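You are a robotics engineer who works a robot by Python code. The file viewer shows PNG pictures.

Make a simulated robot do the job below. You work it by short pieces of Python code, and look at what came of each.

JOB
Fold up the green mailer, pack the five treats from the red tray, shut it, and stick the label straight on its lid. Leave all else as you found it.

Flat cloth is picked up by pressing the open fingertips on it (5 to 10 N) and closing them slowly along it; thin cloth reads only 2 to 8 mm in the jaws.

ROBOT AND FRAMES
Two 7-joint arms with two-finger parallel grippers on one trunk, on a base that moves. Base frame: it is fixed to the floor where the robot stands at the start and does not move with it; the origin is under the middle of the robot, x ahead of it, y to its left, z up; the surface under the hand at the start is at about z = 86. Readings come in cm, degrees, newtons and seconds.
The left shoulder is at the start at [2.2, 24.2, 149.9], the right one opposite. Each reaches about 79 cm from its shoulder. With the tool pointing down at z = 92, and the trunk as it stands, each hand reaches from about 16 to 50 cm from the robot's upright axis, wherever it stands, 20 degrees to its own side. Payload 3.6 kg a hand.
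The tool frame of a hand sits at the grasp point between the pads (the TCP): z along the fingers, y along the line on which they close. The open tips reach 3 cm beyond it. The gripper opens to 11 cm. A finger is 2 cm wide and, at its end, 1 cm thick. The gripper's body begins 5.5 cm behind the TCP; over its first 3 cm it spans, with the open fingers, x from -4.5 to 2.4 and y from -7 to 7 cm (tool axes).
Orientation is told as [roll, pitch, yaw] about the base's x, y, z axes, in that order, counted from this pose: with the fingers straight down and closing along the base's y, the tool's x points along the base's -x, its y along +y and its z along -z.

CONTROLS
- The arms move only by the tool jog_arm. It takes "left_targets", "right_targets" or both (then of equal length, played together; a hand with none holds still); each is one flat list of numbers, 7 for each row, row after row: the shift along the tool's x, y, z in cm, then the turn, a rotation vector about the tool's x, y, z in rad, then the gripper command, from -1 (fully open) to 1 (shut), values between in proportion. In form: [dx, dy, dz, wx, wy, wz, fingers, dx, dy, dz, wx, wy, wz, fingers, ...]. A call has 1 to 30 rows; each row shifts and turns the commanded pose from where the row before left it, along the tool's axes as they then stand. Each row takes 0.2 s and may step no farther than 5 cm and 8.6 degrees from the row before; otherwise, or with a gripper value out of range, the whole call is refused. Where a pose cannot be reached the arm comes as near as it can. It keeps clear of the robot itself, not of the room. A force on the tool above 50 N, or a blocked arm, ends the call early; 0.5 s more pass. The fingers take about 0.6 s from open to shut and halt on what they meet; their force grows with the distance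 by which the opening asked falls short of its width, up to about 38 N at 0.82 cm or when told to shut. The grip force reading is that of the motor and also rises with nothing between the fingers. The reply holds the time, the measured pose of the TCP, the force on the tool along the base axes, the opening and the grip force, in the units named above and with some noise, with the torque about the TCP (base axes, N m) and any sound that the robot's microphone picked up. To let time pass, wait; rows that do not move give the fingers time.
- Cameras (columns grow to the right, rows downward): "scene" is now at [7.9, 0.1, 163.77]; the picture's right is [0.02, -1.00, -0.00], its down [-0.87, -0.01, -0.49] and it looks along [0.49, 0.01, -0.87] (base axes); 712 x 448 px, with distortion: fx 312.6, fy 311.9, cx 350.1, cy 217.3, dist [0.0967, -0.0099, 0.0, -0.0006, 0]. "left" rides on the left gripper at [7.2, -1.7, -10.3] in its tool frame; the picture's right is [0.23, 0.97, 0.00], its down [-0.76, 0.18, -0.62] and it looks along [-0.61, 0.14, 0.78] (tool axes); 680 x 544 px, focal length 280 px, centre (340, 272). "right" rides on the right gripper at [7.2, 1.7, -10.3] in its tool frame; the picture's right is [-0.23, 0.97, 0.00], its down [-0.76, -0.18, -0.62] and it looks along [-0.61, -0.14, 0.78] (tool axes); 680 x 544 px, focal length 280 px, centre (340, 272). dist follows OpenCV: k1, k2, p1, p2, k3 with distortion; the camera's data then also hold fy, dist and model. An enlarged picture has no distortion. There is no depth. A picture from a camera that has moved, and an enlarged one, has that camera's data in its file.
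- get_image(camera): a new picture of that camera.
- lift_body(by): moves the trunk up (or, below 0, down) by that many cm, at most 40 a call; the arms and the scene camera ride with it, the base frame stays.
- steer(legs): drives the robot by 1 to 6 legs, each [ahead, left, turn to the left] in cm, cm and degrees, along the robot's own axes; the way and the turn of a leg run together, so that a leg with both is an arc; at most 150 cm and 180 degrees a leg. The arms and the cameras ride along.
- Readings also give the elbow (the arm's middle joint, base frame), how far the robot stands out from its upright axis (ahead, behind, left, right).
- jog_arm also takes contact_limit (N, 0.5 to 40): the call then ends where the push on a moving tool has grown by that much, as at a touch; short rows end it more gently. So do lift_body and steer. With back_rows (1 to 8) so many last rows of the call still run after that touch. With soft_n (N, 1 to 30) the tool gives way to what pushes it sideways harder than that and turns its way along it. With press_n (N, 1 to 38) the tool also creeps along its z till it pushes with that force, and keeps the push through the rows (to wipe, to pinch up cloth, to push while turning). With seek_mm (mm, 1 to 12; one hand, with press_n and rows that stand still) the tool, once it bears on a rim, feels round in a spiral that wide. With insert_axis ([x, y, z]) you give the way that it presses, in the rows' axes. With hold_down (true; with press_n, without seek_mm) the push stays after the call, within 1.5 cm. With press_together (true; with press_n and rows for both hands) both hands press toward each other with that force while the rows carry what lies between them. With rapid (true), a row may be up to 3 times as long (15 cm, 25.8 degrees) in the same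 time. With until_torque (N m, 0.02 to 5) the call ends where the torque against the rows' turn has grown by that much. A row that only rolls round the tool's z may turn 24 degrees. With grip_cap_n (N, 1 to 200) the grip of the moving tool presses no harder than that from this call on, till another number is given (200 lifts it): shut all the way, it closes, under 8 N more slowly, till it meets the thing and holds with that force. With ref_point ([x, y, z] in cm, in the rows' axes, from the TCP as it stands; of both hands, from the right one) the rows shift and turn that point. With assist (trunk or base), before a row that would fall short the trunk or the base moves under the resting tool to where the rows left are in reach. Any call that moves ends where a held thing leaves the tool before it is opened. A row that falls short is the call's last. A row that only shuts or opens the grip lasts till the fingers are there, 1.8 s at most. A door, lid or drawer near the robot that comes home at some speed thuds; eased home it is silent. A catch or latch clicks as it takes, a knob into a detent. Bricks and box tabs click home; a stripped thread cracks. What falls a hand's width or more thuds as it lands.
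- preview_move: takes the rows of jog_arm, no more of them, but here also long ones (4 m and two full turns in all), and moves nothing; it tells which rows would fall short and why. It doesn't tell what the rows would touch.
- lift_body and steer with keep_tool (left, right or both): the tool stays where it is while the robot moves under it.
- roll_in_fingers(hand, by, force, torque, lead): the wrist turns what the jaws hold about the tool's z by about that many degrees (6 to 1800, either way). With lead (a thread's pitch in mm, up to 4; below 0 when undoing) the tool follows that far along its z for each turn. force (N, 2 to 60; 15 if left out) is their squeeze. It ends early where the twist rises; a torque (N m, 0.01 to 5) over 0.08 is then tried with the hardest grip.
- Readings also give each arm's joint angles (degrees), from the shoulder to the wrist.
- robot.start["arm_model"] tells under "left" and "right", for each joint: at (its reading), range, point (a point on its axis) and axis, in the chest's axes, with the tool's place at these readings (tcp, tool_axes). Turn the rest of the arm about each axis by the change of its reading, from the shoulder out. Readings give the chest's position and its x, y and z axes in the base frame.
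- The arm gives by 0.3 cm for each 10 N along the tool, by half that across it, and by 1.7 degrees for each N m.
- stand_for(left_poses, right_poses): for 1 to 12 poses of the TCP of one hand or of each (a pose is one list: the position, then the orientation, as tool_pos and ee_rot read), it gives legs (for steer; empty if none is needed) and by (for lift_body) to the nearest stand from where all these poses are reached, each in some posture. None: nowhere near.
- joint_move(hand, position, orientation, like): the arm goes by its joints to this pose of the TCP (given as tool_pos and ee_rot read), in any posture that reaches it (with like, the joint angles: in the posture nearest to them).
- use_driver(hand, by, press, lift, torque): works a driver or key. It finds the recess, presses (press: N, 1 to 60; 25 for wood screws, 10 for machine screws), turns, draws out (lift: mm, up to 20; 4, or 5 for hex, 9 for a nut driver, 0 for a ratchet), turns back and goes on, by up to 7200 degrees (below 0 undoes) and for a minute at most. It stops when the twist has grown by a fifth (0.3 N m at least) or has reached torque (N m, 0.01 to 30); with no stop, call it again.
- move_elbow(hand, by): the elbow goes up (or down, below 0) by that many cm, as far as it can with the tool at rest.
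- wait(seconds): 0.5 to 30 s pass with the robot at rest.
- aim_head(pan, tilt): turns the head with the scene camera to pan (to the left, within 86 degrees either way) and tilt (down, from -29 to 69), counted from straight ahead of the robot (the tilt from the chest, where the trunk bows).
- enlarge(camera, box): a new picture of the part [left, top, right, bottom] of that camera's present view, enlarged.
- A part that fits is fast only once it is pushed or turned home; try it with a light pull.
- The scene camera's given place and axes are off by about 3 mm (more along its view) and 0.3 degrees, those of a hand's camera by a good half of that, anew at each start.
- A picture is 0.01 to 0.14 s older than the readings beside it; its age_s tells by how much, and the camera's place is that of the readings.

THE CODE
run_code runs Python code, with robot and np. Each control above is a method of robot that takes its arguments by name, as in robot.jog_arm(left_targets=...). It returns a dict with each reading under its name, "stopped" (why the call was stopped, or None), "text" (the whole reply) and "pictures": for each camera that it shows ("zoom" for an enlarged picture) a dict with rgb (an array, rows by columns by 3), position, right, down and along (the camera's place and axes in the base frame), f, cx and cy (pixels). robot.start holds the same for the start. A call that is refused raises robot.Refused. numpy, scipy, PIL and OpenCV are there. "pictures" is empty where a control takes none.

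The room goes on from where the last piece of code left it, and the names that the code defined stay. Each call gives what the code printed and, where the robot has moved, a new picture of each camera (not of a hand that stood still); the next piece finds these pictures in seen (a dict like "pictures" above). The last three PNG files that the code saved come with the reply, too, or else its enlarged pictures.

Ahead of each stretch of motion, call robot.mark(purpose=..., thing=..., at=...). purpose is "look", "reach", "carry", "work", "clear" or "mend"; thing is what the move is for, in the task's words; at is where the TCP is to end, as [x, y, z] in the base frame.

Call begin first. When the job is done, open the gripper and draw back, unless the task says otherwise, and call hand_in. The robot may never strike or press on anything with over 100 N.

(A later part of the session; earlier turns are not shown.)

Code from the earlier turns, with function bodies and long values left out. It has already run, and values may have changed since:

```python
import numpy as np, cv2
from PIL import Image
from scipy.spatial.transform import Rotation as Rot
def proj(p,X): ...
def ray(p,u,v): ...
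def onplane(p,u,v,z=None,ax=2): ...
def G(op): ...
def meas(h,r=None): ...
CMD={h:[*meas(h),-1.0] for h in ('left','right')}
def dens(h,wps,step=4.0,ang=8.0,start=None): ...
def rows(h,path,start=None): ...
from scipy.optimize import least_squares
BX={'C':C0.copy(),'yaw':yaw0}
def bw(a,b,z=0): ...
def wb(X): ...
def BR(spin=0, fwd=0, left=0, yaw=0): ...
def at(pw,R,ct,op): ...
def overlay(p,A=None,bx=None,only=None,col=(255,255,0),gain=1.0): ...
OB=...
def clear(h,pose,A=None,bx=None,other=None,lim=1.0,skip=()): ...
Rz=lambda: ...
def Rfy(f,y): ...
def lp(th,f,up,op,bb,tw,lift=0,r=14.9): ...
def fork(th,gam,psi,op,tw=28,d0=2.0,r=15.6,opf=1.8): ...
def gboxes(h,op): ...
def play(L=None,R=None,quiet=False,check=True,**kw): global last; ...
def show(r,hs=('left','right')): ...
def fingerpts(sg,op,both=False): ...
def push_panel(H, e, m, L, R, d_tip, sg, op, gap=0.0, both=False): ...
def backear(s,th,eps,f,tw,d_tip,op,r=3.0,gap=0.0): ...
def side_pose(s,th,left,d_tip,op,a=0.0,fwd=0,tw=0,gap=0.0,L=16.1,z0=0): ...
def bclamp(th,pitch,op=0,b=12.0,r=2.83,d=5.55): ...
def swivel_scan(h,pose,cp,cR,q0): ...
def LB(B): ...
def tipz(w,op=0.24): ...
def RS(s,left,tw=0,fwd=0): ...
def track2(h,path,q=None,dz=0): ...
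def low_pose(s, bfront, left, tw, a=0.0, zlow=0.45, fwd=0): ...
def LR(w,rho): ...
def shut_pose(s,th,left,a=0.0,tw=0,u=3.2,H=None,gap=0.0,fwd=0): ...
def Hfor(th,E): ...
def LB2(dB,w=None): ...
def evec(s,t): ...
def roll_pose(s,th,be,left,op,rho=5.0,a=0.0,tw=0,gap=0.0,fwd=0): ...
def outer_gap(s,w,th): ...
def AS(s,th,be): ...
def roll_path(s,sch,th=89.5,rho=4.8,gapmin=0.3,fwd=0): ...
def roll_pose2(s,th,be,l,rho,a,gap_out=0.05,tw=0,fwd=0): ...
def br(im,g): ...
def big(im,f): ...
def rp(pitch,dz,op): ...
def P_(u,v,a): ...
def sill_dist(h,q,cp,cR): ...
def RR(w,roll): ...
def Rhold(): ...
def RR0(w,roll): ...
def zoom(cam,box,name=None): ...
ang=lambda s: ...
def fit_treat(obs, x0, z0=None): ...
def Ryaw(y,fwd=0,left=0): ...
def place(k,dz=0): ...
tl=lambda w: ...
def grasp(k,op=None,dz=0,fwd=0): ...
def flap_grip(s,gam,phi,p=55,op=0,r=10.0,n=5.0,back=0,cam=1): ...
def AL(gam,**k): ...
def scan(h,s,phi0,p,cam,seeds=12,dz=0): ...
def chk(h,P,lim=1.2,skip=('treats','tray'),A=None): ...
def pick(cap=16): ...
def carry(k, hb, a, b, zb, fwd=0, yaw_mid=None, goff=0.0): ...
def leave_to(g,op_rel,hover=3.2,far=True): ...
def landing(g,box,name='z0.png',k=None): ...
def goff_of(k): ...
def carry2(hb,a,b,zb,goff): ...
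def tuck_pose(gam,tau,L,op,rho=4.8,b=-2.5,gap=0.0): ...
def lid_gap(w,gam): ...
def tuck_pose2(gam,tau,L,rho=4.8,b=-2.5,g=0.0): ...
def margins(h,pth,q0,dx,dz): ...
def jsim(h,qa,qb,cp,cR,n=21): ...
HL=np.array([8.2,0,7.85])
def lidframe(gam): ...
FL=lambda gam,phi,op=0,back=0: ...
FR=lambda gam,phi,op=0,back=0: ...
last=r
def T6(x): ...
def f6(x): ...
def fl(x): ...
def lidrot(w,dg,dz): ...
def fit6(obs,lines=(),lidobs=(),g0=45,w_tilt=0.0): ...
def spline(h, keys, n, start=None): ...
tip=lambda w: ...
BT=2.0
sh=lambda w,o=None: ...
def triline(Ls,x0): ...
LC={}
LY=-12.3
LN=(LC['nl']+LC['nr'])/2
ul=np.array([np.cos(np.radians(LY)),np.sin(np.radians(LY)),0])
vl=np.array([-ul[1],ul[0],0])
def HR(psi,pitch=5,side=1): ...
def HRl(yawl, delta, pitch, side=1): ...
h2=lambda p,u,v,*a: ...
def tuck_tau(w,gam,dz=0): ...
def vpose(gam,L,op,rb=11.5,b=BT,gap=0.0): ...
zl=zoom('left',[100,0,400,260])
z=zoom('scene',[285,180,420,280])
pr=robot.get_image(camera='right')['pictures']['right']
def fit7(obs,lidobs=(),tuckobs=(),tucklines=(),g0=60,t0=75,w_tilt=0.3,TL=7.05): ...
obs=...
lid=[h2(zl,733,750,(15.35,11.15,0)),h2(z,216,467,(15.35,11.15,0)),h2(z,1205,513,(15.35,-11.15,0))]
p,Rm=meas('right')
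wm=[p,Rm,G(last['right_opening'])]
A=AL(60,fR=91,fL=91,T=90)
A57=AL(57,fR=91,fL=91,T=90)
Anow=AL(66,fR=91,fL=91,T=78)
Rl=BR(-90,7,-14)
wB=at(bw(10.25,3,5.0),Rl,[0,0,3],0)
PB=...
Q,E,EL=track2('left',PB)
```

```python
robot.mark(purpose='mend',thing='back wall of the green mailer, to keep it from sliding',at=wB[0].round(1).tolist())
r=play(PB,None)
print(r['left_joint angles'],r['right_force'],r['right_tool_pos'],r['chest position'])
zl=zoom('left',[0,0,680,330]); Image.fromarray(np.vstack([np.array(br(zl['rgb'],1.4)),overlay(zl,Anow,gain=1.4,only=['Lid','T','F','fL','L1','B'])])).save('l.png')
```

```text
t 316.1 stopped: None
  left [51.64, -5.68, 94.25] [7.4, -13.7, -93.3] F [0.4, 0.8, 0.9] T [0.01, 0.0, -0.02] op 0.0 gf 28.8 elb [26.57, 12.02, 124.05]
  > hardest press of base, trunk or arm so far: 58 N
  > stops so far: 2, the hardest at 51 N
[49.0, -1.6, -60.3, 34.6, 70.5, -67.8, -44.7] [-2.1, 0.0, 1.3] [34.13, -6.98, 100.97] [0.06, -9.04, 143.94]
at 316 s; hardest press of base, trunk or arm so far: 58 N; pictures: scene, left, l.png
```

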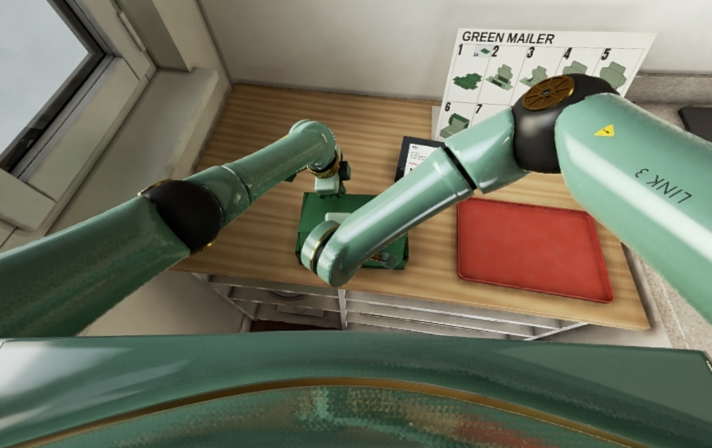

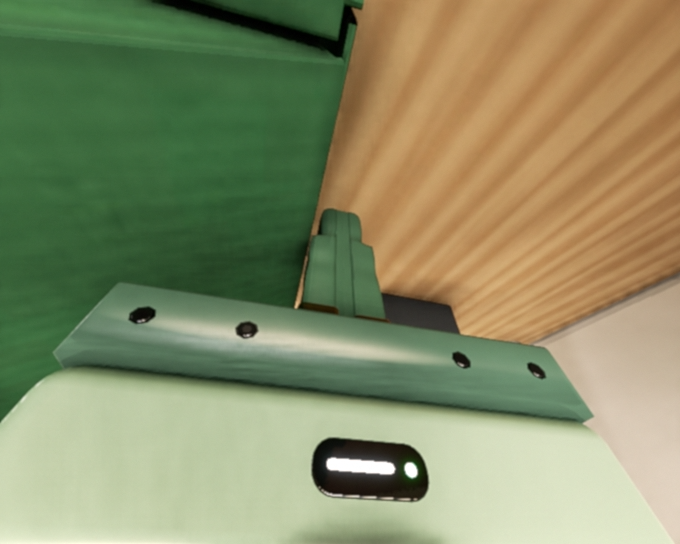

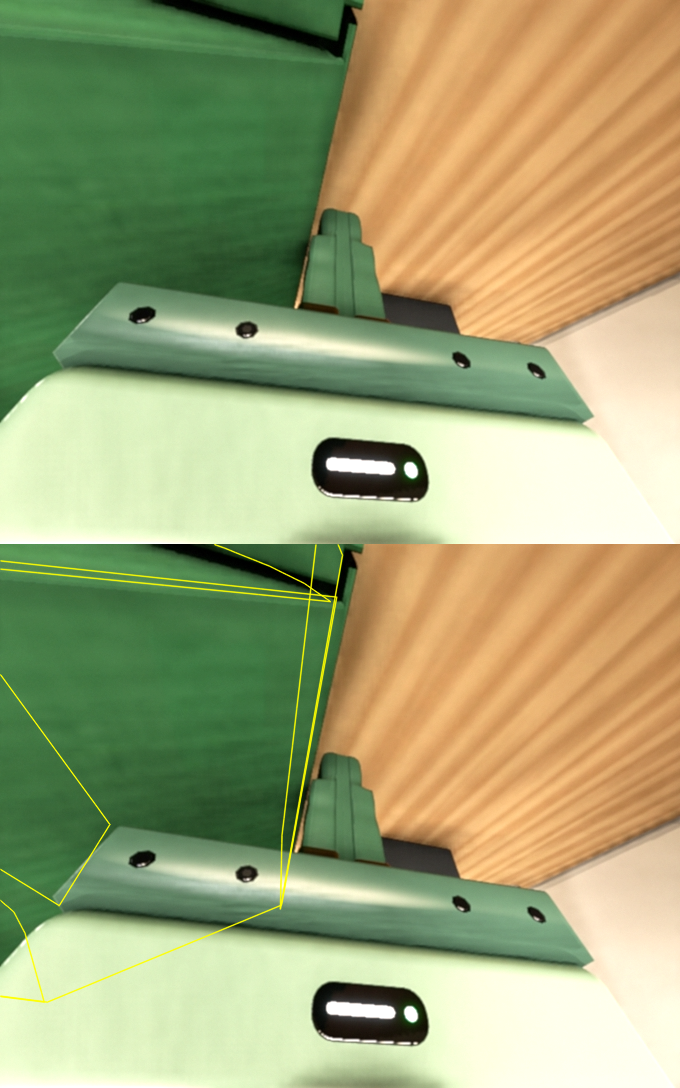

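```python
BX['C']=BX['C']+Rz()@[0.3,0,0]
spec=[(65,83),(63,86),(60.5,89),(58.5,93),(57,98),(56.5,104)]
P=[tuck_pose(g,t,g-30,5.3,4.3,BT) for g,t in spec]
print(CMD['right'][0].round(2))
for w,s_ in zip(P,spec): print(s_,w[0].round(2),np.round(lid_gap(w,s_[0]),2),clear('right',w,A=AL(s_[0],T=s_[1]),other=CMD['left'],lim=2,skip=('treats','tray','T','Lid')))
robot.mark(purpose='mend',thing='tuck flap of the green mailer',at=P[-1][0].round(1).tolist())
r=play(None,P,contact_limit=12)
print(r['left_force'],r['left_tool_pos'])
A=AL(56.5,fR=91,fL=91,T=104)
z=zoom('scene',[285,180,420,280])
Image.fromarray(np.vstack([np.array(br(z['rgb'],1.4)),overlay(z,A,gain=1.4)])).save('s.png')
pr=robot.get_image(camera='right')['pictures']['right']; Image.fromarray(np.hstack([np.array(br(pr['rgb'],1.6)),overlay(pr,A,gain=1.6,only=['Lid','T','F'])])).save('r.png')
```

```text
[ 34.25  -7.01 101.13]
(65, 83) [ 34.69  -7.02 100.9 ] [-0.03 12.38] []
(63, 86) [ 34.99  -7.03 101.34] [ 0.04 12.34] []
(60.5, 89) [ 35.33  -7.04 101.91] [ 0.15 12.35] []
(58.5, 93) [ 35.74  -7.05 102.29] [ 0.24 12.24] []
(57, 98) [ 36.18  -7.07 102.51] [ 0.33 12.01] []
(56.5, 104) [ 36.63  -7.08 102.45] [ 0.42 11.62] []
t 317.9 stopped: None
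  right [36.52, -7.1, 102.27] [-29.7, 0.5, 88.0] F [-3.8, -0.2, 2.3] T [-0.04, 0.19, -0.02] op 5.34 gf 1.5 elb [32.24, -30.1, 135.63]
  > hardest press of base, trunk or arm so far: 58 N
  > stops so far: 2, the hardest at 51 N
[2.7, -0.1, 0.8] [51.68, -5.67, 94.26]
at 318 s; hardest press of base, trunk or arm so far: 58 N; pictures: scene, right, s.png, r.png
```

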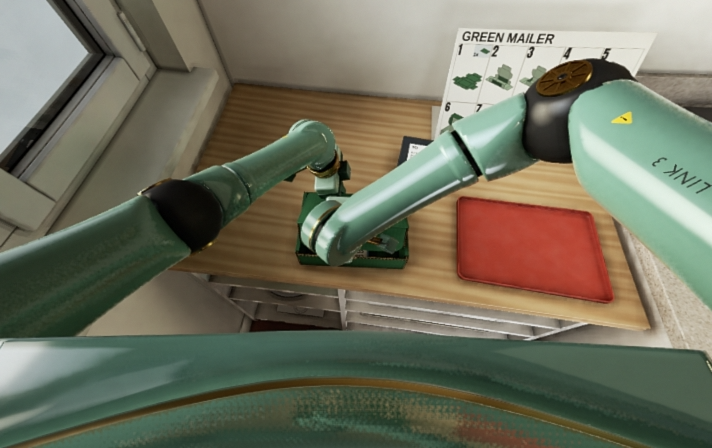

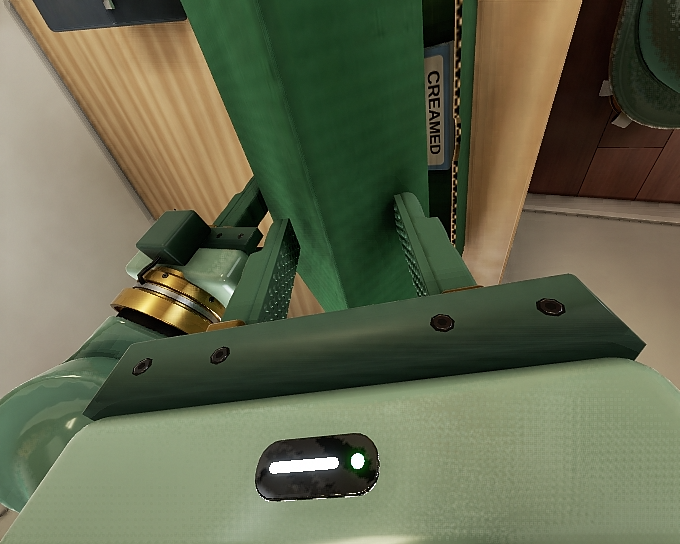

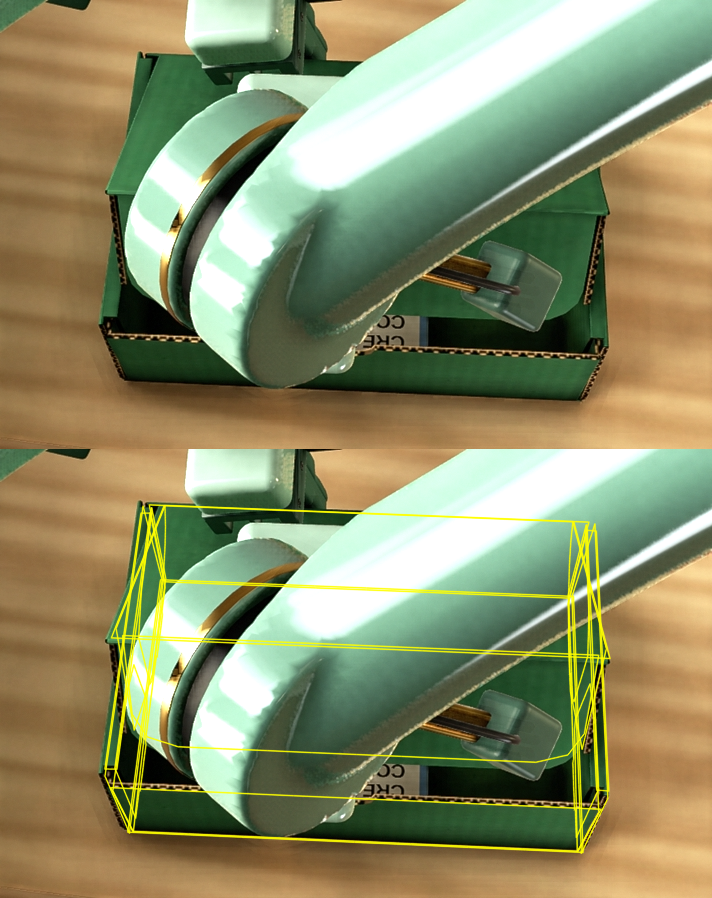

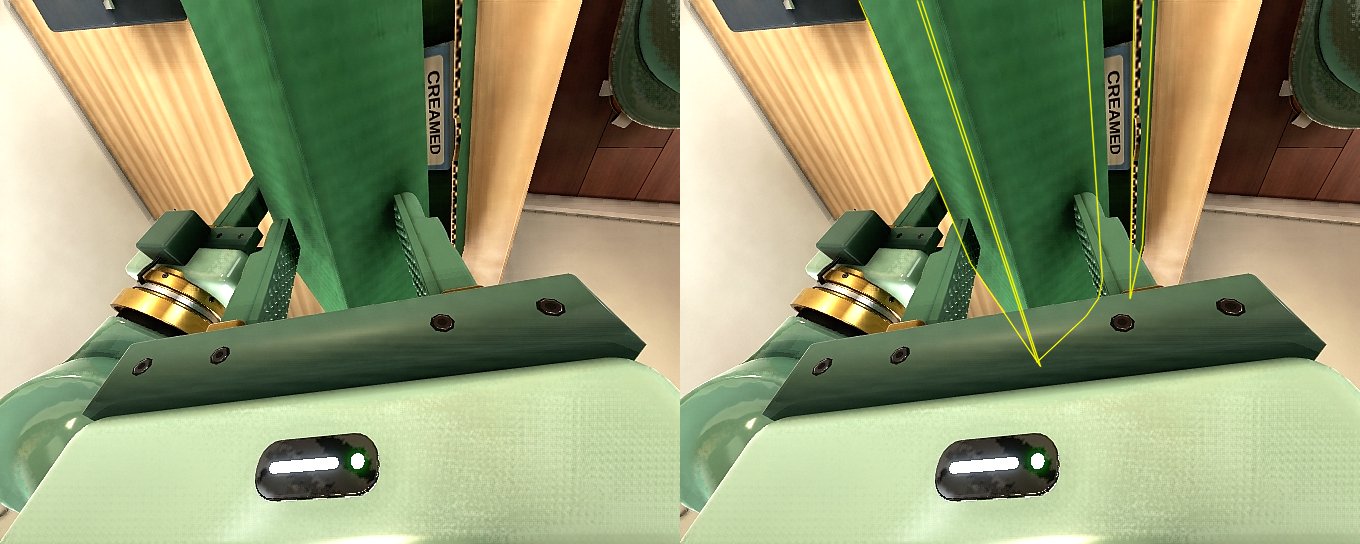

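```python
obs=[(z,108,337,(-8.33,11.95,7.5)),(z,124,379,(-8.03,12.05,0)),(z,601,357,(-8.33,-11.95,7.5)),(z,582,400,(-8.03,-12.05,0)),(z,139,53,(7.93,12.2,7.85))]
lid=[(z,106,191,(15.35,11.15,0)),(z,609,214,(15.35,-11.15,0))]
c,R,x=fit7(obs,lid,[],[(pr,422,20,7.1),(pr,428,200,7.1),(pr,252,20,0),(pr,340,285,0),(z,440,314,7.1)],w_tilt=0.6)
print('front wall seen by R:',wb(onplane(pr,458,20,86.22+7.6)).round(2),wb(onplane(pr,454,220,86.22+7.6)).round(2))
for zz in (9,9.5,10): X=wb(onplane(pr,422,20,86.22+zz)); X2=wb(onplane(pr,428,200,86.22+zz)); print(zz,X.round(2),X2.round(2),np.hypot(*(X-HL)[[0,2]]).round(2),np.hypot(*(X2-HL)[[0,2]]).round(2))
```

```text
c [41.96 -9.13 86.51] shift [0.03 0.12 0.29] rot [ 0.01 -0.08  0.16] gam,tau [ 58.7 100.5]
[0.12 0.28 0.13 0.2  0.07 0.11 0.1 ] [ 0.14  0.08 -0.06  0.1  -0.24]
front wall seen by R: [-8.62 -5.09  7.6 ] [-8.63  4.74  7.6 ]
9 [-7.5  -5.43  9.  ] [-7.45  2.66  9.  ] 15.74 15.7
9.5 [-7.65 -5.42  9.5 ] [-7.61  2.4   9.5 ] 15.94 15.89
10 [-7.8  -5.41 10.  ] [-7.76  2.14 10.  ] 16.15 16.1
at 318 s; hardest press of base, trunk or arm so far: 58 N; pictures: none, as the robot has not moved
```

```python
spec=[(59,106,28.5),(62,107,30),(65,107,31.5),(68,106,33),(70.5,105,34)]
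P=[tuck_pose(g,t,L,5.3,4.25,BT) for g,t,L in spec]
for w,s_ in zip(P,spec): print(s_,w[0].round(2),np.round(lid_gap(w,s_[0]),2),clear('right',w,A=AL(s_[0],T=s_[1]),other=CMD['left'],lim=2,skip=('treats','tray','T','Lid')))
robot.mark(purpose='work',thing='green mailer lid',at=P[-1][0].round(1).tolist())
r=play(None,P,contact_limit=10)
print(r['left_force'],r['left_tool_pos'])
A=AL(71,fR=91,fL=91,T=103)
z=zoom('scene',[285,180,420,280])
Image.fromarray(np.vstack([np.array(br(z['rgb'],1.4)),overlay(z,A,gain=1.4)])).save('s.png')
pr=robot.get_image(camera='right')['pictures']['right']; Image.fromarray(np.hstack([np.array(br(pr['rgb'],1.6)),overlay(pr,A,gain=1.6,only=['Lid','T','F'])])).save('r.png')
```

```text
(59, 106, 28.5) [ 36.57  -7.08 101.83] [ 0.42 11.29] []
(62, 107, 30) [ 36.36  -7.07 101.08] [ 0.37 11.07] []
(65, 107, 31.5) [ 36.12  -7.07 100.33] [ 0.3  10.93] []
(68, 106, 33) [35.84 -7.06 99.58] [ 0.21 10.86] [('f+', 'F', 1.7)]
(70.5, 105, 34) [35.61 -7.05 98.95] [ 0.14 10.84] [('f+', 'F', 1.2)]
t 319.7 stopped: None
  right [35.6, -7.0, 98.99] [-36.2, 0.2, 88.0] F [-2.2, 0.8, 2.3] T [0.01, 0.08, -0.01] op 5.32 gf 2.2 elb [29.98, -29.97, 130.34]
  > hardest press of base, trunk or arm so far: 58 N
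  > stops so far: 2, the hardest at 51 N
[2.5, -0.2, 0.5] [51.68, -5.66, 94.24]
at 320 s; hardest press of base, trunk or arm so far: 58 N; pictures: scene, right, s.png, r.png
```

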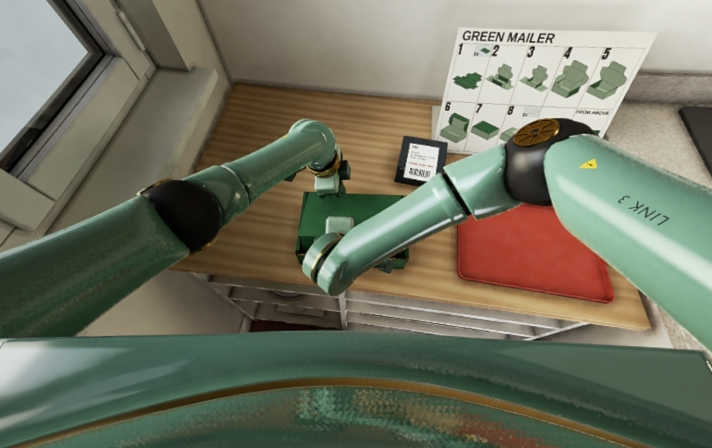

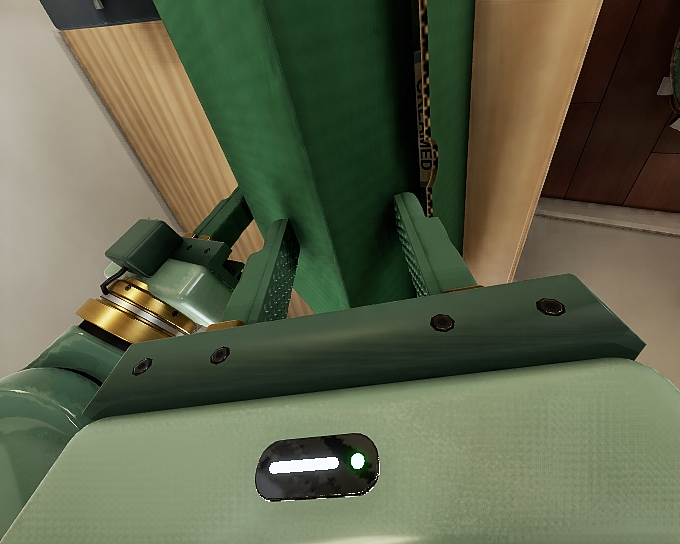

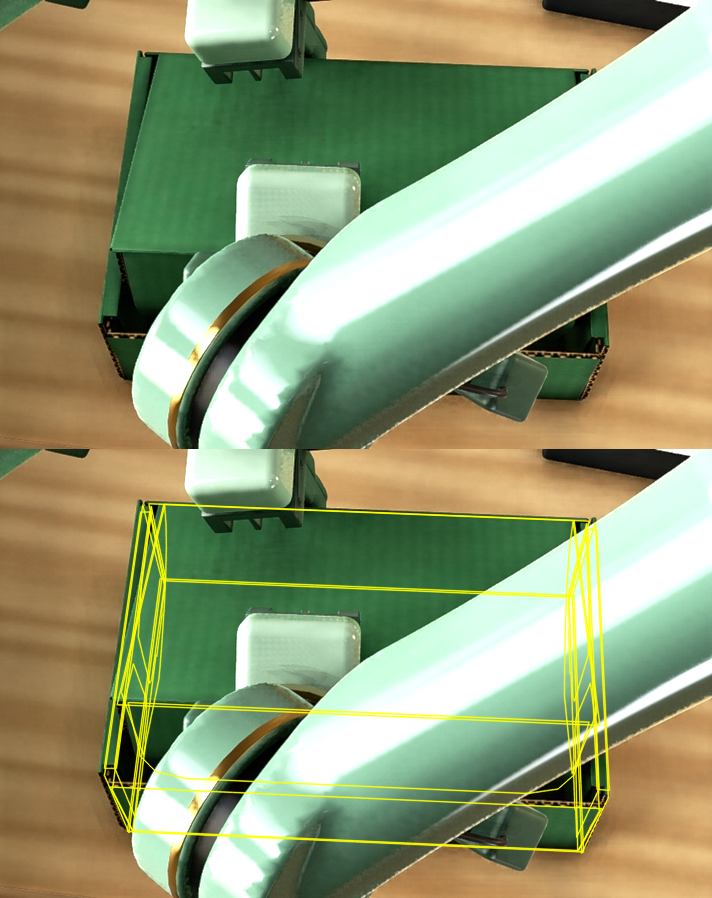

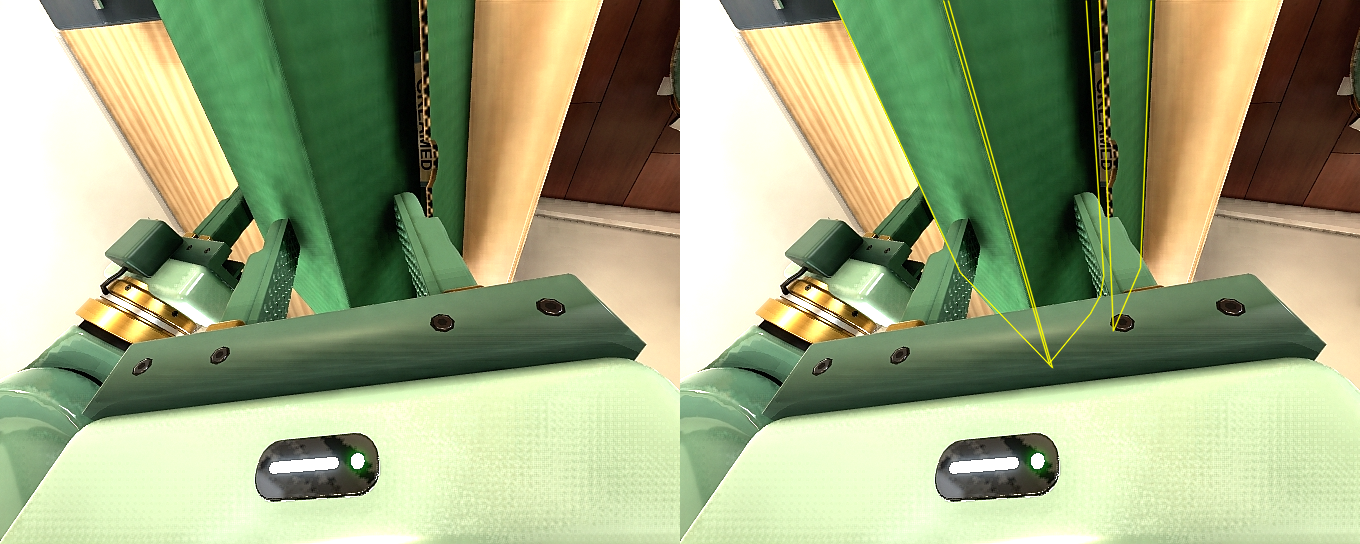

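```python
H,rh,nh=lidframe(70.5); w=CMD['right']; q=wb(w[0]+w[1]@[0,-5.3/2,3])-H; print('back corner',q@rh,q@nh); RB=float(q@rh)
spec=[(72,40,5.3),(73.5,47,5.3),(75,54.5,5.9),(77,62.5,6.6),(80,71,7.3),(83.5,77,7.3),(87,81,7.3),(90,84,7.3)]
P=[vpose(g,L,op,RB+0.3*i/7) for i,(g,L,op) in enumerate(spec)]
for w,s_ in zip(P,spec): print(s_,w[0].round(2),tuck_tau(w,s_[0]) if s_[0]<86 else '',clear('right',w,A=AL(s_[0],T=92),other=CMD['left'],lim=2,skip=('treats','tray','T','Lid')))
print(robot.preview_move(right_targets=rows('right',P))['text'])
```

```text
back corner 11.402207769074016 -0.2576560874008802
(72, 40, 5.3) [35.54 -7.05 98.85] (99.5, 4.0) [('f+', 'F', 0.9)]
(73.5, 47, 5.3) [35.54 -7.05 98.94] (92.4, 3.5) [('f+', 'F', 0.9)]
(75, 54.5, 5.9) [35.31 -7.04 98.94] (76.1, 3.4) [('f+', 'F', 1.2)]
(77, 62.5, 6.6) [35.03 -7.03 98.86] (57.1, 3.6) [('f+', 'F', 1.7)]
(80, 71, 7.3) [34.73 -7.02 98.59] (37.6, 3.9) []
(83.5, 77, 7.3) [34.69 -7.02 98.07] (26.1, 3.7) []
(87, 81, 7.3) [34.61 -7.02 97.4 ]  []
(90, 84, 7.3) [34.54 -7.02 96.79]  []
every row is in reach
at 320 s; hardest press of base, trunk or arm so far: 58 N; pictures: scene
```

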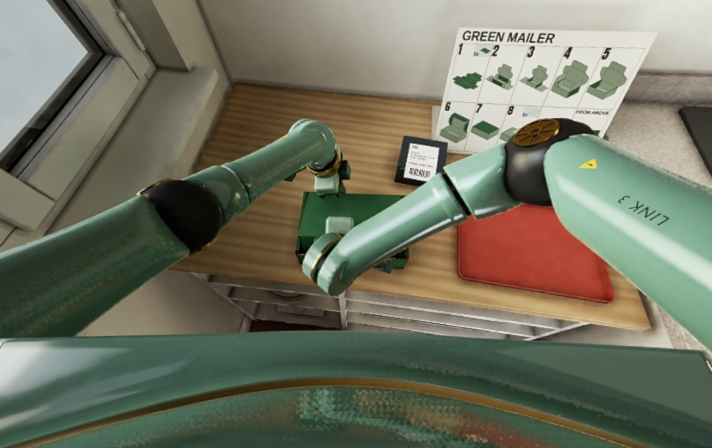

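```python
robot.mark(purpose='work',thing='green mailer lid',at=P[-1][0].round(1).tolist())
r=play(None,P,contact_limit=14)
print(r['left_force'],r['left_tool_pos'])
A=AL(90,fR=90,fL=90,T=88)
z=zoom('scene',[285,180,420,280])
Image.fromarray(np.vstack([np.array(br(z['rgb'],1.4)),overlay(z,A,gain=1.4,only=['Lid','F','L2','R2'])])).save('s.png')
pr=robot.get_image(camera='right')['pictures']['right']; Image.fromarray(np.hstack([np.array(br(pr['rgb'],1.6)),overlay(pr,A,gain=1.6,only=['Lid','F'])])).save('r.png')
pl=robot.get_image(camera='left')['pictures']['left']; Image.fromarray(np.array(br(pl['rgb'],1.4))).save('l.png')
```

```text
t 321.9 stopped: None
  right [34.62, -7.15, 96.63] [-6.2, 0.1, 88.4] F [2.2, 0.4, 2.6] T [0.01, -0.16, 0.02] op 7.29 gf 1.0 elb [30.47, -31.82, 130.56]
  > hardest press of base, trunk or arm so far: 58 N
  > stops so far: 2, the hardest at 51 N
[0.5, 0.2, 0.3] [51.68, -5.66, 94.2]
at 322 s; hardest press of base, trunk or arm so far: 58 N; pictures: scene, right, s.png, r.png, l.png
```

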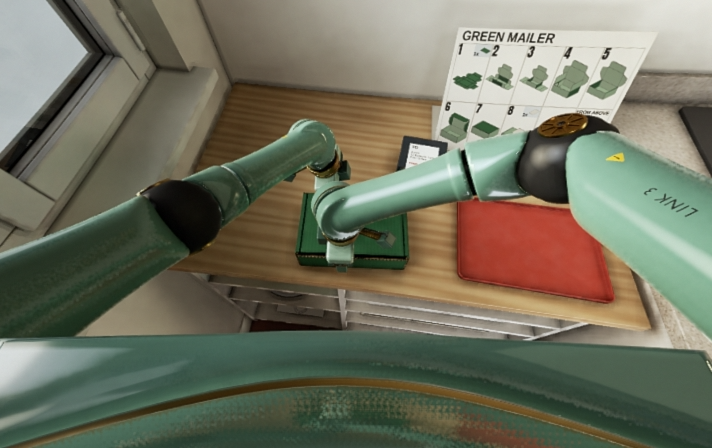

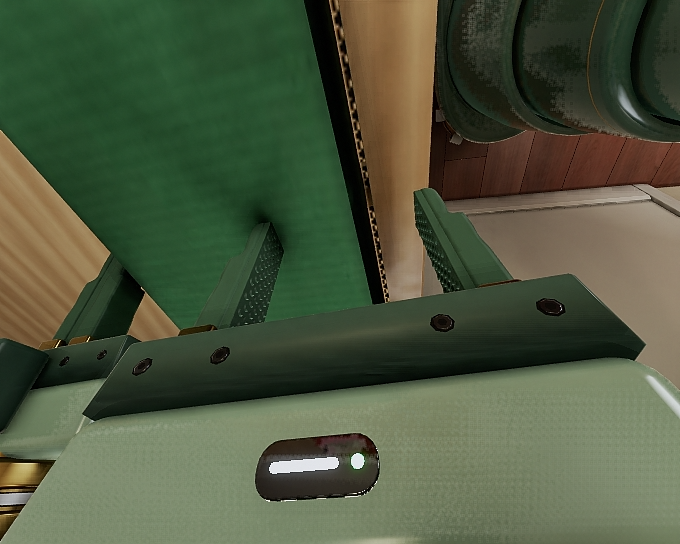

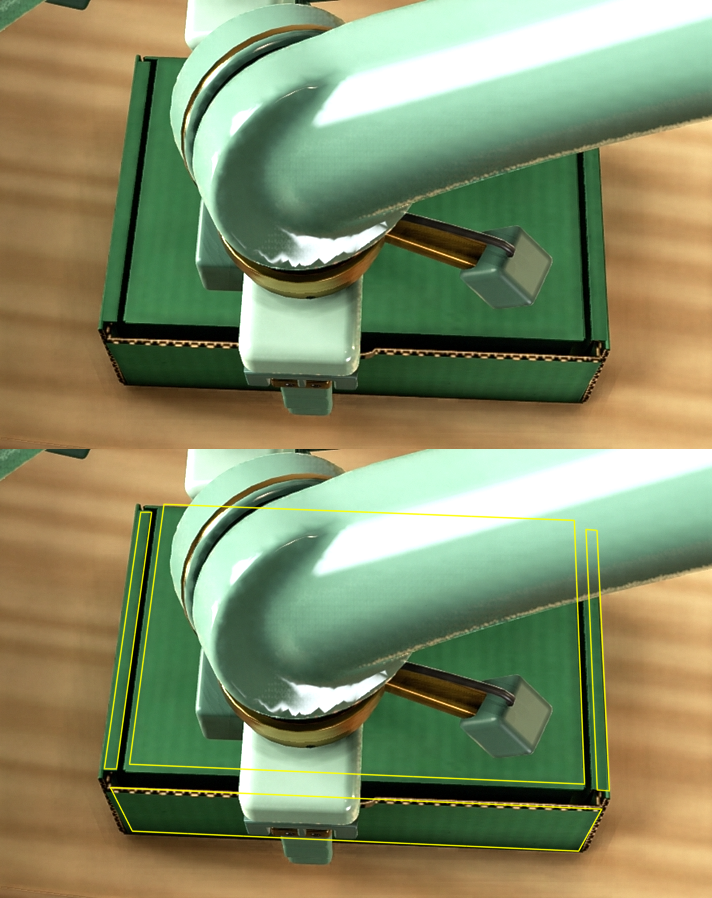

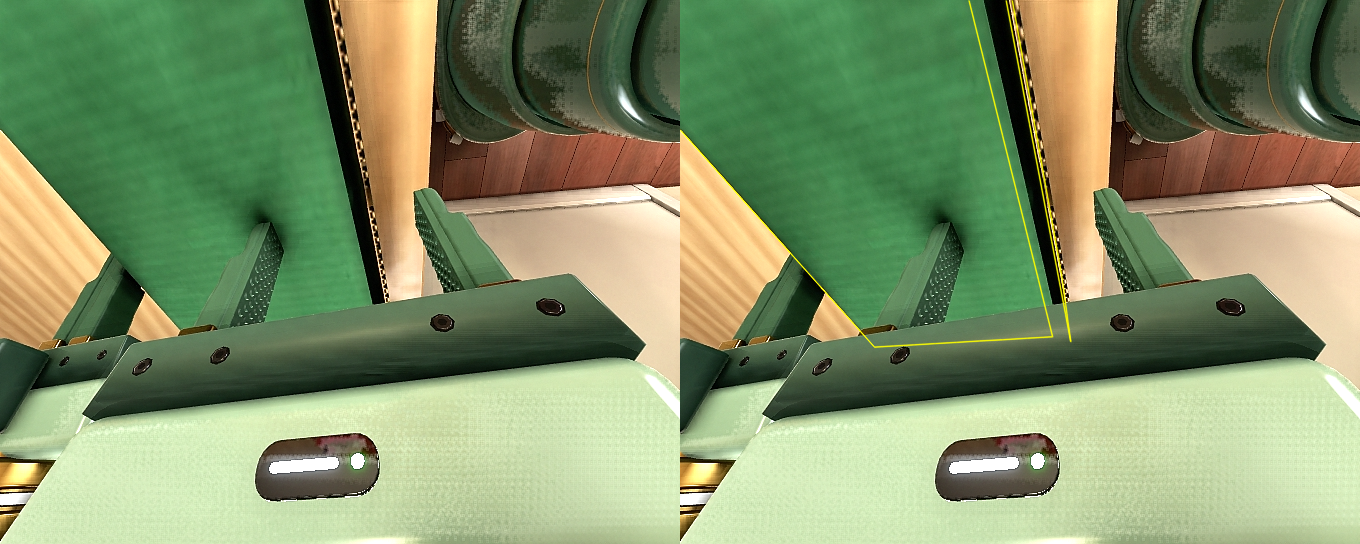

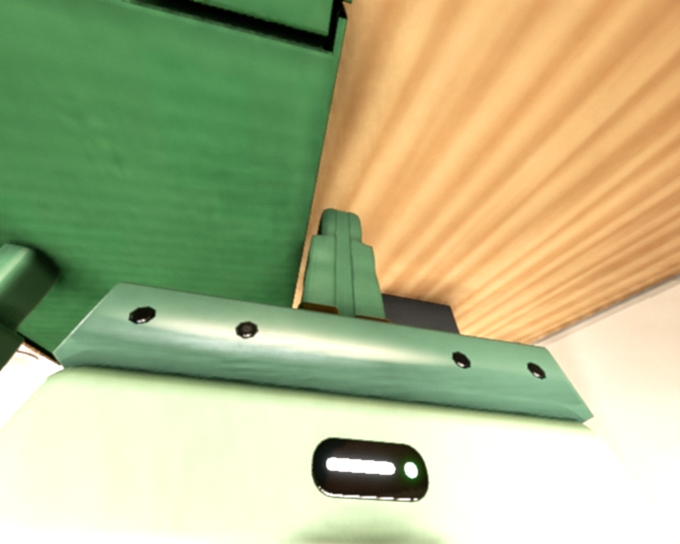

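```python
w=CMD['right']; P=[[w[0]+[0,0,-0.2*i],w[1],w[2]] for i in range(1,6)]
robot.mark(purpose='work',thing='green mailer lid',at=P[-1][0].round(1).tolist())
r=play(None,P,contact_limit=8)
print(r['text'][-400:])
print(wb(r['right_tool_pos']+meas('right')[1]@[0,-3.65,3]))
z=zoom('scene',[285,180,420,280])
Image.fromarray(np.array(big(br(z['rgb'],1.4),1.5))).save('s.png')
```

```text
t 323.4 stopped: stopped in row 5 (right hand): the force on the tool changed by as much as was asked; the commanded pose now lies on the row's line, as far along as the tool got
  right [34.69, -7.19, 96.36] [-6.3, 0.4, 88.2] F [-0.3, 0.0, 3.0] T [0.02, -0.13, 0.03] op 7.32 gf 0.1 elb [30.27, -31.52, 130.51]
  > hardest press of base, trunk or arm so far: 58 N
  > stops so far: 2, the hardest at 51 N
 position: [-0.04, -9.14, 143.62]
chest axes: [[0.9999, -0.0009, -0.0147], [0.0009, 1.0, 0.0001], [0.0147, -0.0001, 0.9999]]
head pan, tilt: [1.0, 60.7]
hardest press of base, trunk or arm so far: 58 N
stops so far: 2, the hardest at 51 N
stopped in row 5 (right hand): the force on the tool changed by as much as was asked; the commanded pose now lies on the row's line, as far along as the tool got
[-3.33357498  1.81368745  7.55871027]
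at 323 s; hardest press of base, trunk or arm so far: 58 N; pictures: scene, right, s.png
```

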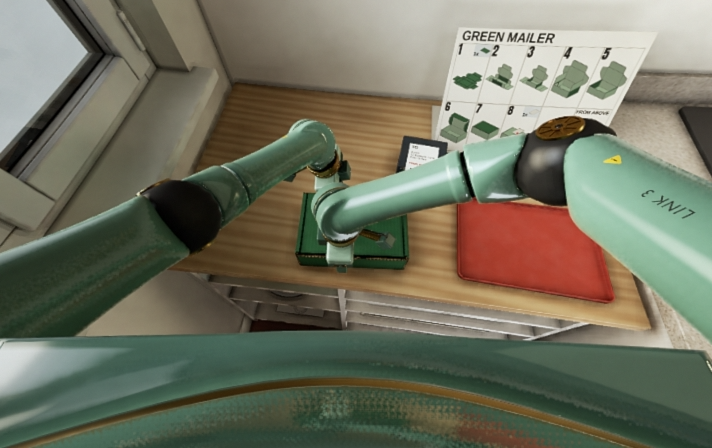

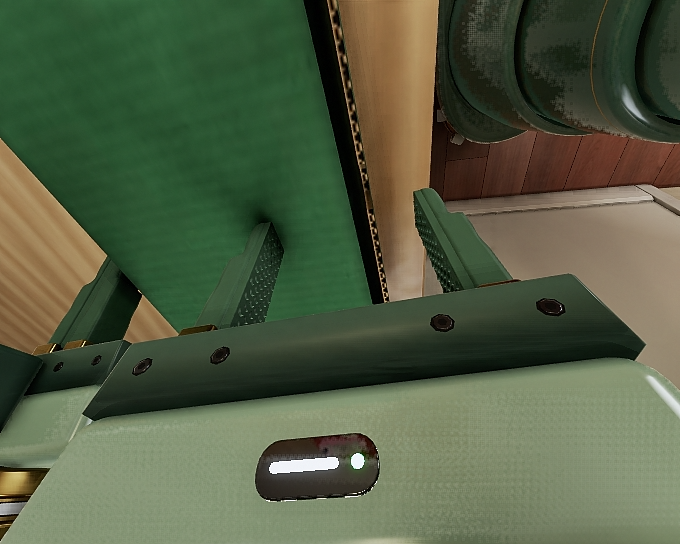

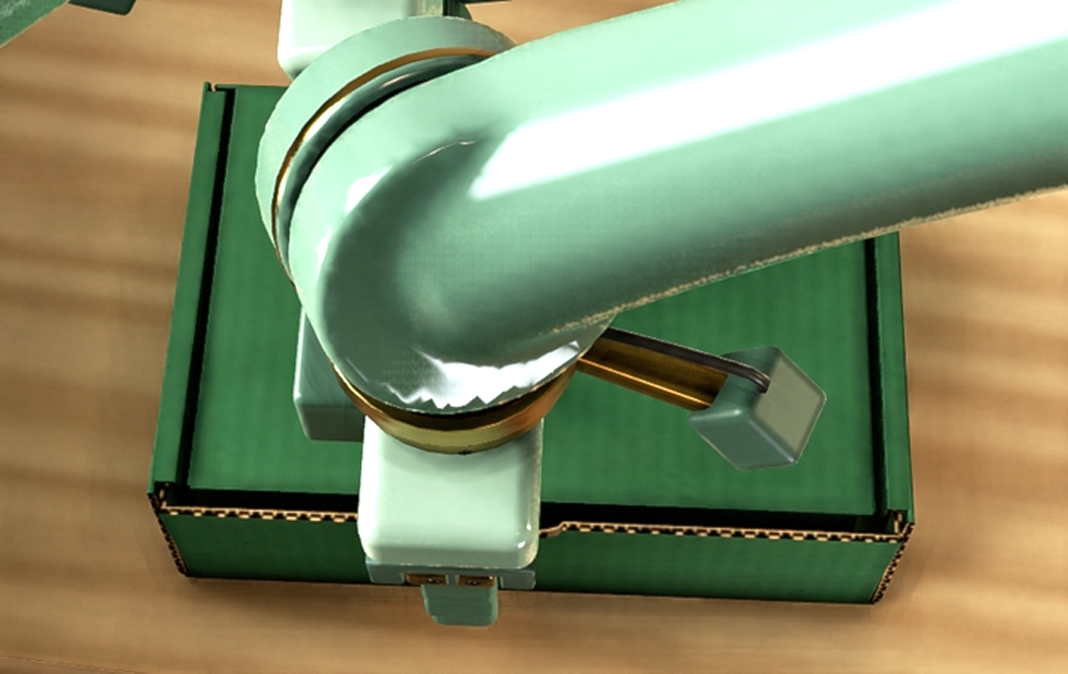

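```python
w=CMD['right']; P=[[w[0]+[0,0,d],w[1],w[2]] for d in (0.5,1.4,2.5)]
robot.mark(purpose='clear',thing='green mailer lid',at=P[-1][0].round(1).tolist())
r=play(None,P)
z=zoom('scene',[285,180,420,280])
Image.fromarray(np.array(big(br(z['rgb'],1.4),1.5))).save('s.png')
pl=robot.get_image(camera='left')['pictures']['left']; Image.fromarray(np.array(br(pl['rgb'],1.4))).save('l.png')
```

```text
t 324.4 stopped: None
  right [34.62, -7.09, 98.82] [-6.0, 0.3, 88.2] F [-1.3, 0.0, 1.0] T [0.0, 0.03, 0.01] op 7.32 gf 0.0 elb [31.28, -32.36, 131.94]
  > hardest press of base, trunk or arm so far: 58 N
  > stops so far: 2, the hardest at 51 N
at 324 s; hardest press of base, trunk or arm so far: 58 N; pictures: scene, right, s.png, l.png
```

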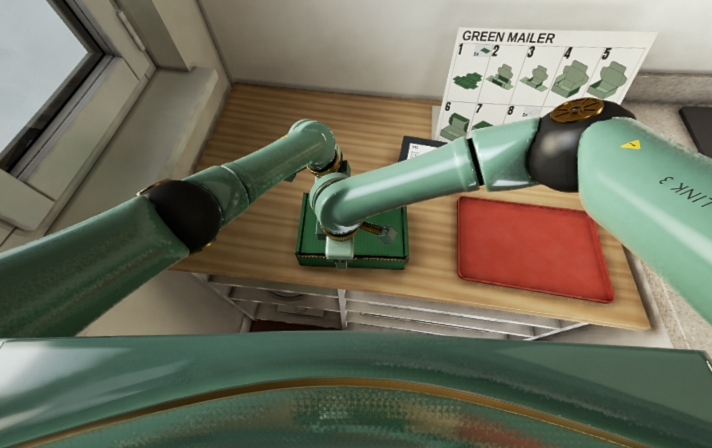

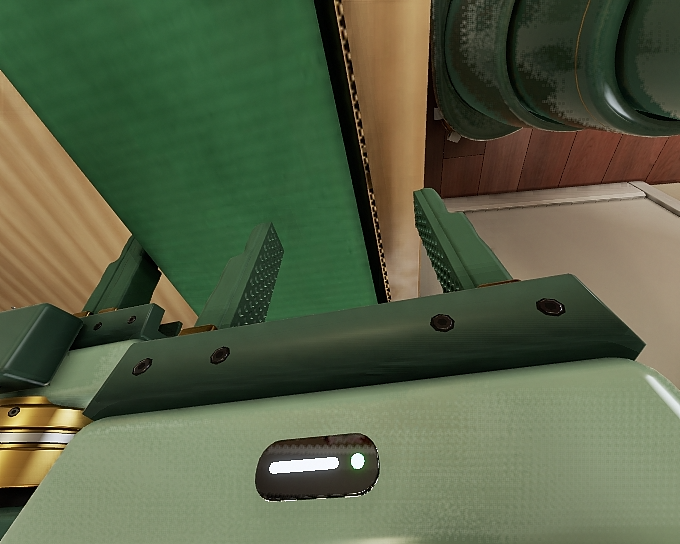

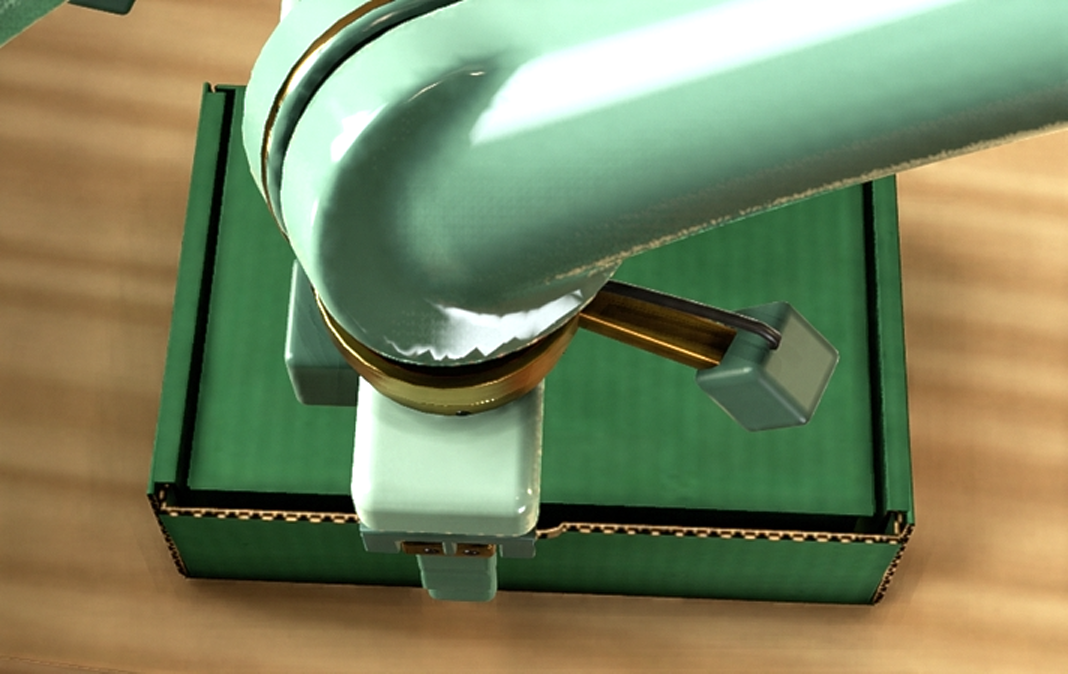

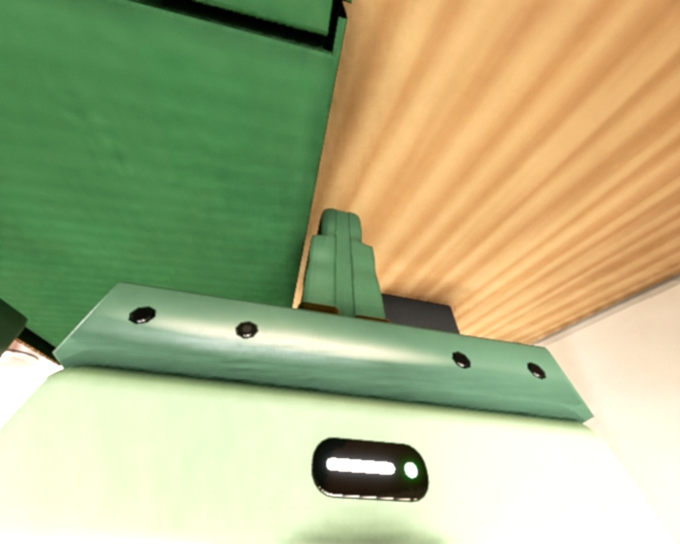

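```python
z=zoom('scene',[285,180,420,280])
obs=[(z,107,339,(-8.33,11.95,7.5)),(z,124,384,(-8.03,12.05,0)),(z,602,359,(-8.33,-11.95,7.5)),(z,583,402,(-8.03,-12.05,0)),(z,138,55,(7.93,12.2,7.85))]
c,R,x=fit7(obs,[(z,125,324,(15.5,11.15,0.12)),(z,583,343,(15.5,-11.15,0.12))],w_tilt=3,g0=91)
BX['C']=np.array([c[0],c[1],86.22]); BX['yaw']+=x[5]; print(BX)
Ac=AL(91.5,fR=90,fL=90,T=86)
DE=28; RG=HRl(LY,DE,4,1)
TG=LN+1.5*ul-0.5*vl
wG=at(TG,RG,[0,0,3],2.6); wPre=[wG[0]-4.5*RG[:,2],RG,G(2.6)]
print(tip(CMD['right']).round(1),tip(wPre).round(1))
PR_=spline('right',[(0.25,np.array([37.5,-15,99.5]),None,None),(0.55,np.array([43.5,-26,99.5]),None,2.6),(0.85,np.array([49.3,-28.2,95.0]),RG,2.6),(1,tip(wPre),RG,2.6)],17)
RLq=BR(-90,14,-14); wLw=at(bw(7.5,3,13.5),RLq,[0,0,3],0)
PL_=spline('left',[(0.15,bw(11.0,3,6.2),None,0),(0.6,bw(10.3,3,11.5),None,0),(1,tip(wLw),RLq,0)],6)
tr=np.array([[xx,yy,87.3] for xx in np.arange(28,53.6,1.) for yy in np.arange(-68,-33,1.)]); OB['tray']=tr
dsp=np.array([LN+u_*ul+v_*vl+[0,0,zz] for u_ in (3.35,5,8,11,14) for v_ in np.arange(-5.9,6,0.59) for zz in np.arange(-7,0.01,0.5)-0.1]+[LN+2.6*ul+v_*vl+[0,0,zz] for v_ in np.arange(-5,5.1,0.25) for zz in (-0.1,-0.4)]); OB['disp']=dsp
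for i,w in enumerate(PR_+[wG]): print(i,tip(w).round(1),clear('right',w,A=Ac,other=wLw,lim=2.0,skip=('treats',)))
for i,w in enumerate(PL_): print(i,wb(tip(w)).round(1),clear('left',w,A=Ac,lim=1.0,skip=('treats','eBL','eBR')))
Q,E,EL=track2('right',PR_+[wG]); print(Q[::3].round(0),Q[-1].round(0),E.max().round(2),EL[::3].round(0))
PLp=PL_+[PL_[-1]]*(len(PR_)+1-len(PL_))
print(robot.preview_move(left_targets=rows('left',PLp),right_targets=rows('right',PR_+[wG]))['text'])
```

```text
c [41.88 -9.12 86.24] shift [-0.04  0.13  0.02] rot [ 0.   -0.    0.31] gam,tau [93.8 75. ]
[0.06 0.23 0.15 0.26 0.11 0.17 0.17] []
{'C': array([41.88173866, -9.12153049, 86.22      ]), 'yaw': np.float64(-1.4852411721628522)}
[35.  -7.2 95.8] [ 51.9 -27.5  93.6]
max step 2.87 max ang 5.6
max step 2.18 max ang 1.2
0 [35.4 -8.9 97.1] []
1 [ 35.9 -10.7  98.2] []
2 [ 36.6 -12.6  99.1] []
3 [ 37.3 -14.5  99.5] []
4 [ 38.2 -16.7  99.5] []
5 [ 39.3 -19.2  99.5] []
6 [ 40.5 -21.8  99.5] []
7 [ 41.8 -24.1  99.5] []
8 [ 43.1 -25.7  99.5] []
9 [ 44.3 -26.5  99.3] []
10 [ 45.4 -27.1  98.6] []
11 [ 46.6 -27.6  97.6] []
12 [ 47.7 -28.   96.4] []
13 [ 48.8 -28.2  95.4] []
14 [ 49.9 -28.2  94.6] []
15 [ 50.9 -27.9  94.1] []
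16 [ 51.9 -27.5  93.6] [('f-', 'label', 1.9), ('body', 'tray', 1.7)]
17 [ 56.2 -26.3  93.3] [('f+', 'disp', 1.2), ('f-', 'disp', 1.5), ('f+', 'label', 1.8), ('f-', 'label', 0.5), ('u+', 'label', 1.8), ('u-', 'label', 0.6)]
0 [11.   3.   6.4] []
1 [10.9  3.   8.4] []
2 [10.5  3.  10.6] []
3 [10.1  3.  12. ] []
4 [ 9.   3.  12.9] []
5 [ 7.5  3.  13.5] []
[[  73.    7. -118.   94.   76.  -76.   35.]
 [  74.   18. -122.  110.   52.  -82.   48.]
 [  71.   31. -129.  113.   22.  -80.   55.]
 [  67.   36. -133.  105.   -6.  -79.   65.]
 [  56.   30. -133.   81.  -26.  -84.   84.]
 [  49.   21. -132.   56.  -33.  -84.   97.]] [  46.   11. -134.   34.  -36.  -73.  104.] 0.0 [[ 31. -34. 133.]
 [ 31. -41. 133.]
 [ 28. -47. 133.]
 [ 25. -50. 131.]
 [ 24. -47. 126.]
 [ 23. -43. 122.]]
every row is in reach
at 324 s; hardest press of base, trunk or arm so far: 58 N; pictures: scene, 657_zoom.png
```

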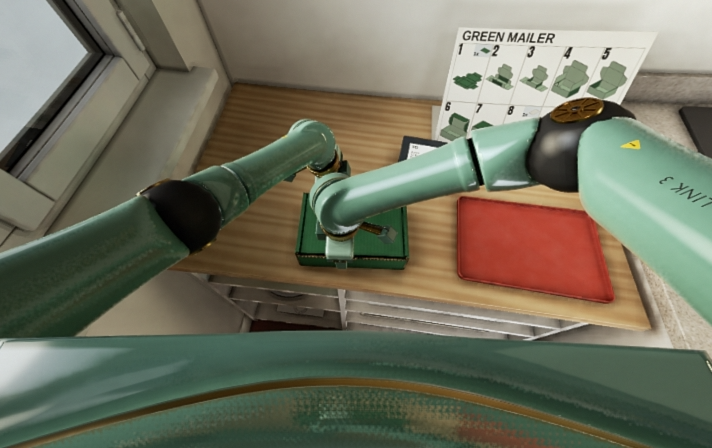

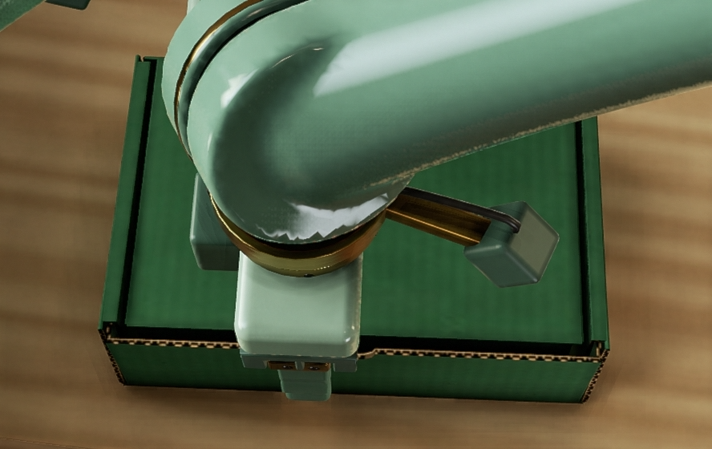

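```python
robot.mark(purpose='reach',thing='label',at=wG[0].round(1).tolist())
r=play(PL_,PR_)
print(r['right_joint angles'])
pr=robot.get_image(camera='right')['pictures']['right']
im=np.array(br(pr['rgb'],1.2)).copy()
for k,X in LC.items():
    u,v=proj(pr,X[None])[0]; print(k,u.round(1),v.round(1)); cv2.circle(im,(int(round(u)),int(round(v))),3,(255,0,0),1)
Image.fromarray(np.array(big(im,1.5))).save('r.png')
z=zoom('scene',[285,120,470,280]); Image.fromarray(np.array(big(br(z['rgb'],1.3),1.5))).save('s.png')
```

```text
t 328.2 stopped: None
  left [48.78, -5.59, 102.89] [14.3, -13.4, -94.5] F [-0.6, 0.1, -0.4] T [0.0, -0.01, -0.03] op 0.0 gf 29.1 elb [24.56, 20.0, 122.61]
  right [48.95, -28.24, 93.66] [-86.2, -2.3, 105.6] F [0.8, 0.5, -0.6] T [-0.02, 0.02, -0.03] op 2.61 gf 0.1 elb [21.72, -42.31, 121.11]
  > hardest press of base, trunk or arm so far: 58 N
  > stops so far: 2, the hardest at 51 N
[44.3, 21.5, -122.5, 51.9, -42.7, -77.8, 94.5]
nl 352.3 241.4
nr 329.6 172.7
fl 327.8 139.5
fr 301.4 51.6
at 328 s; hardest press of base, trunk or arm so far: 58 N; pictures: scene, right, left, r.png, s.png
```

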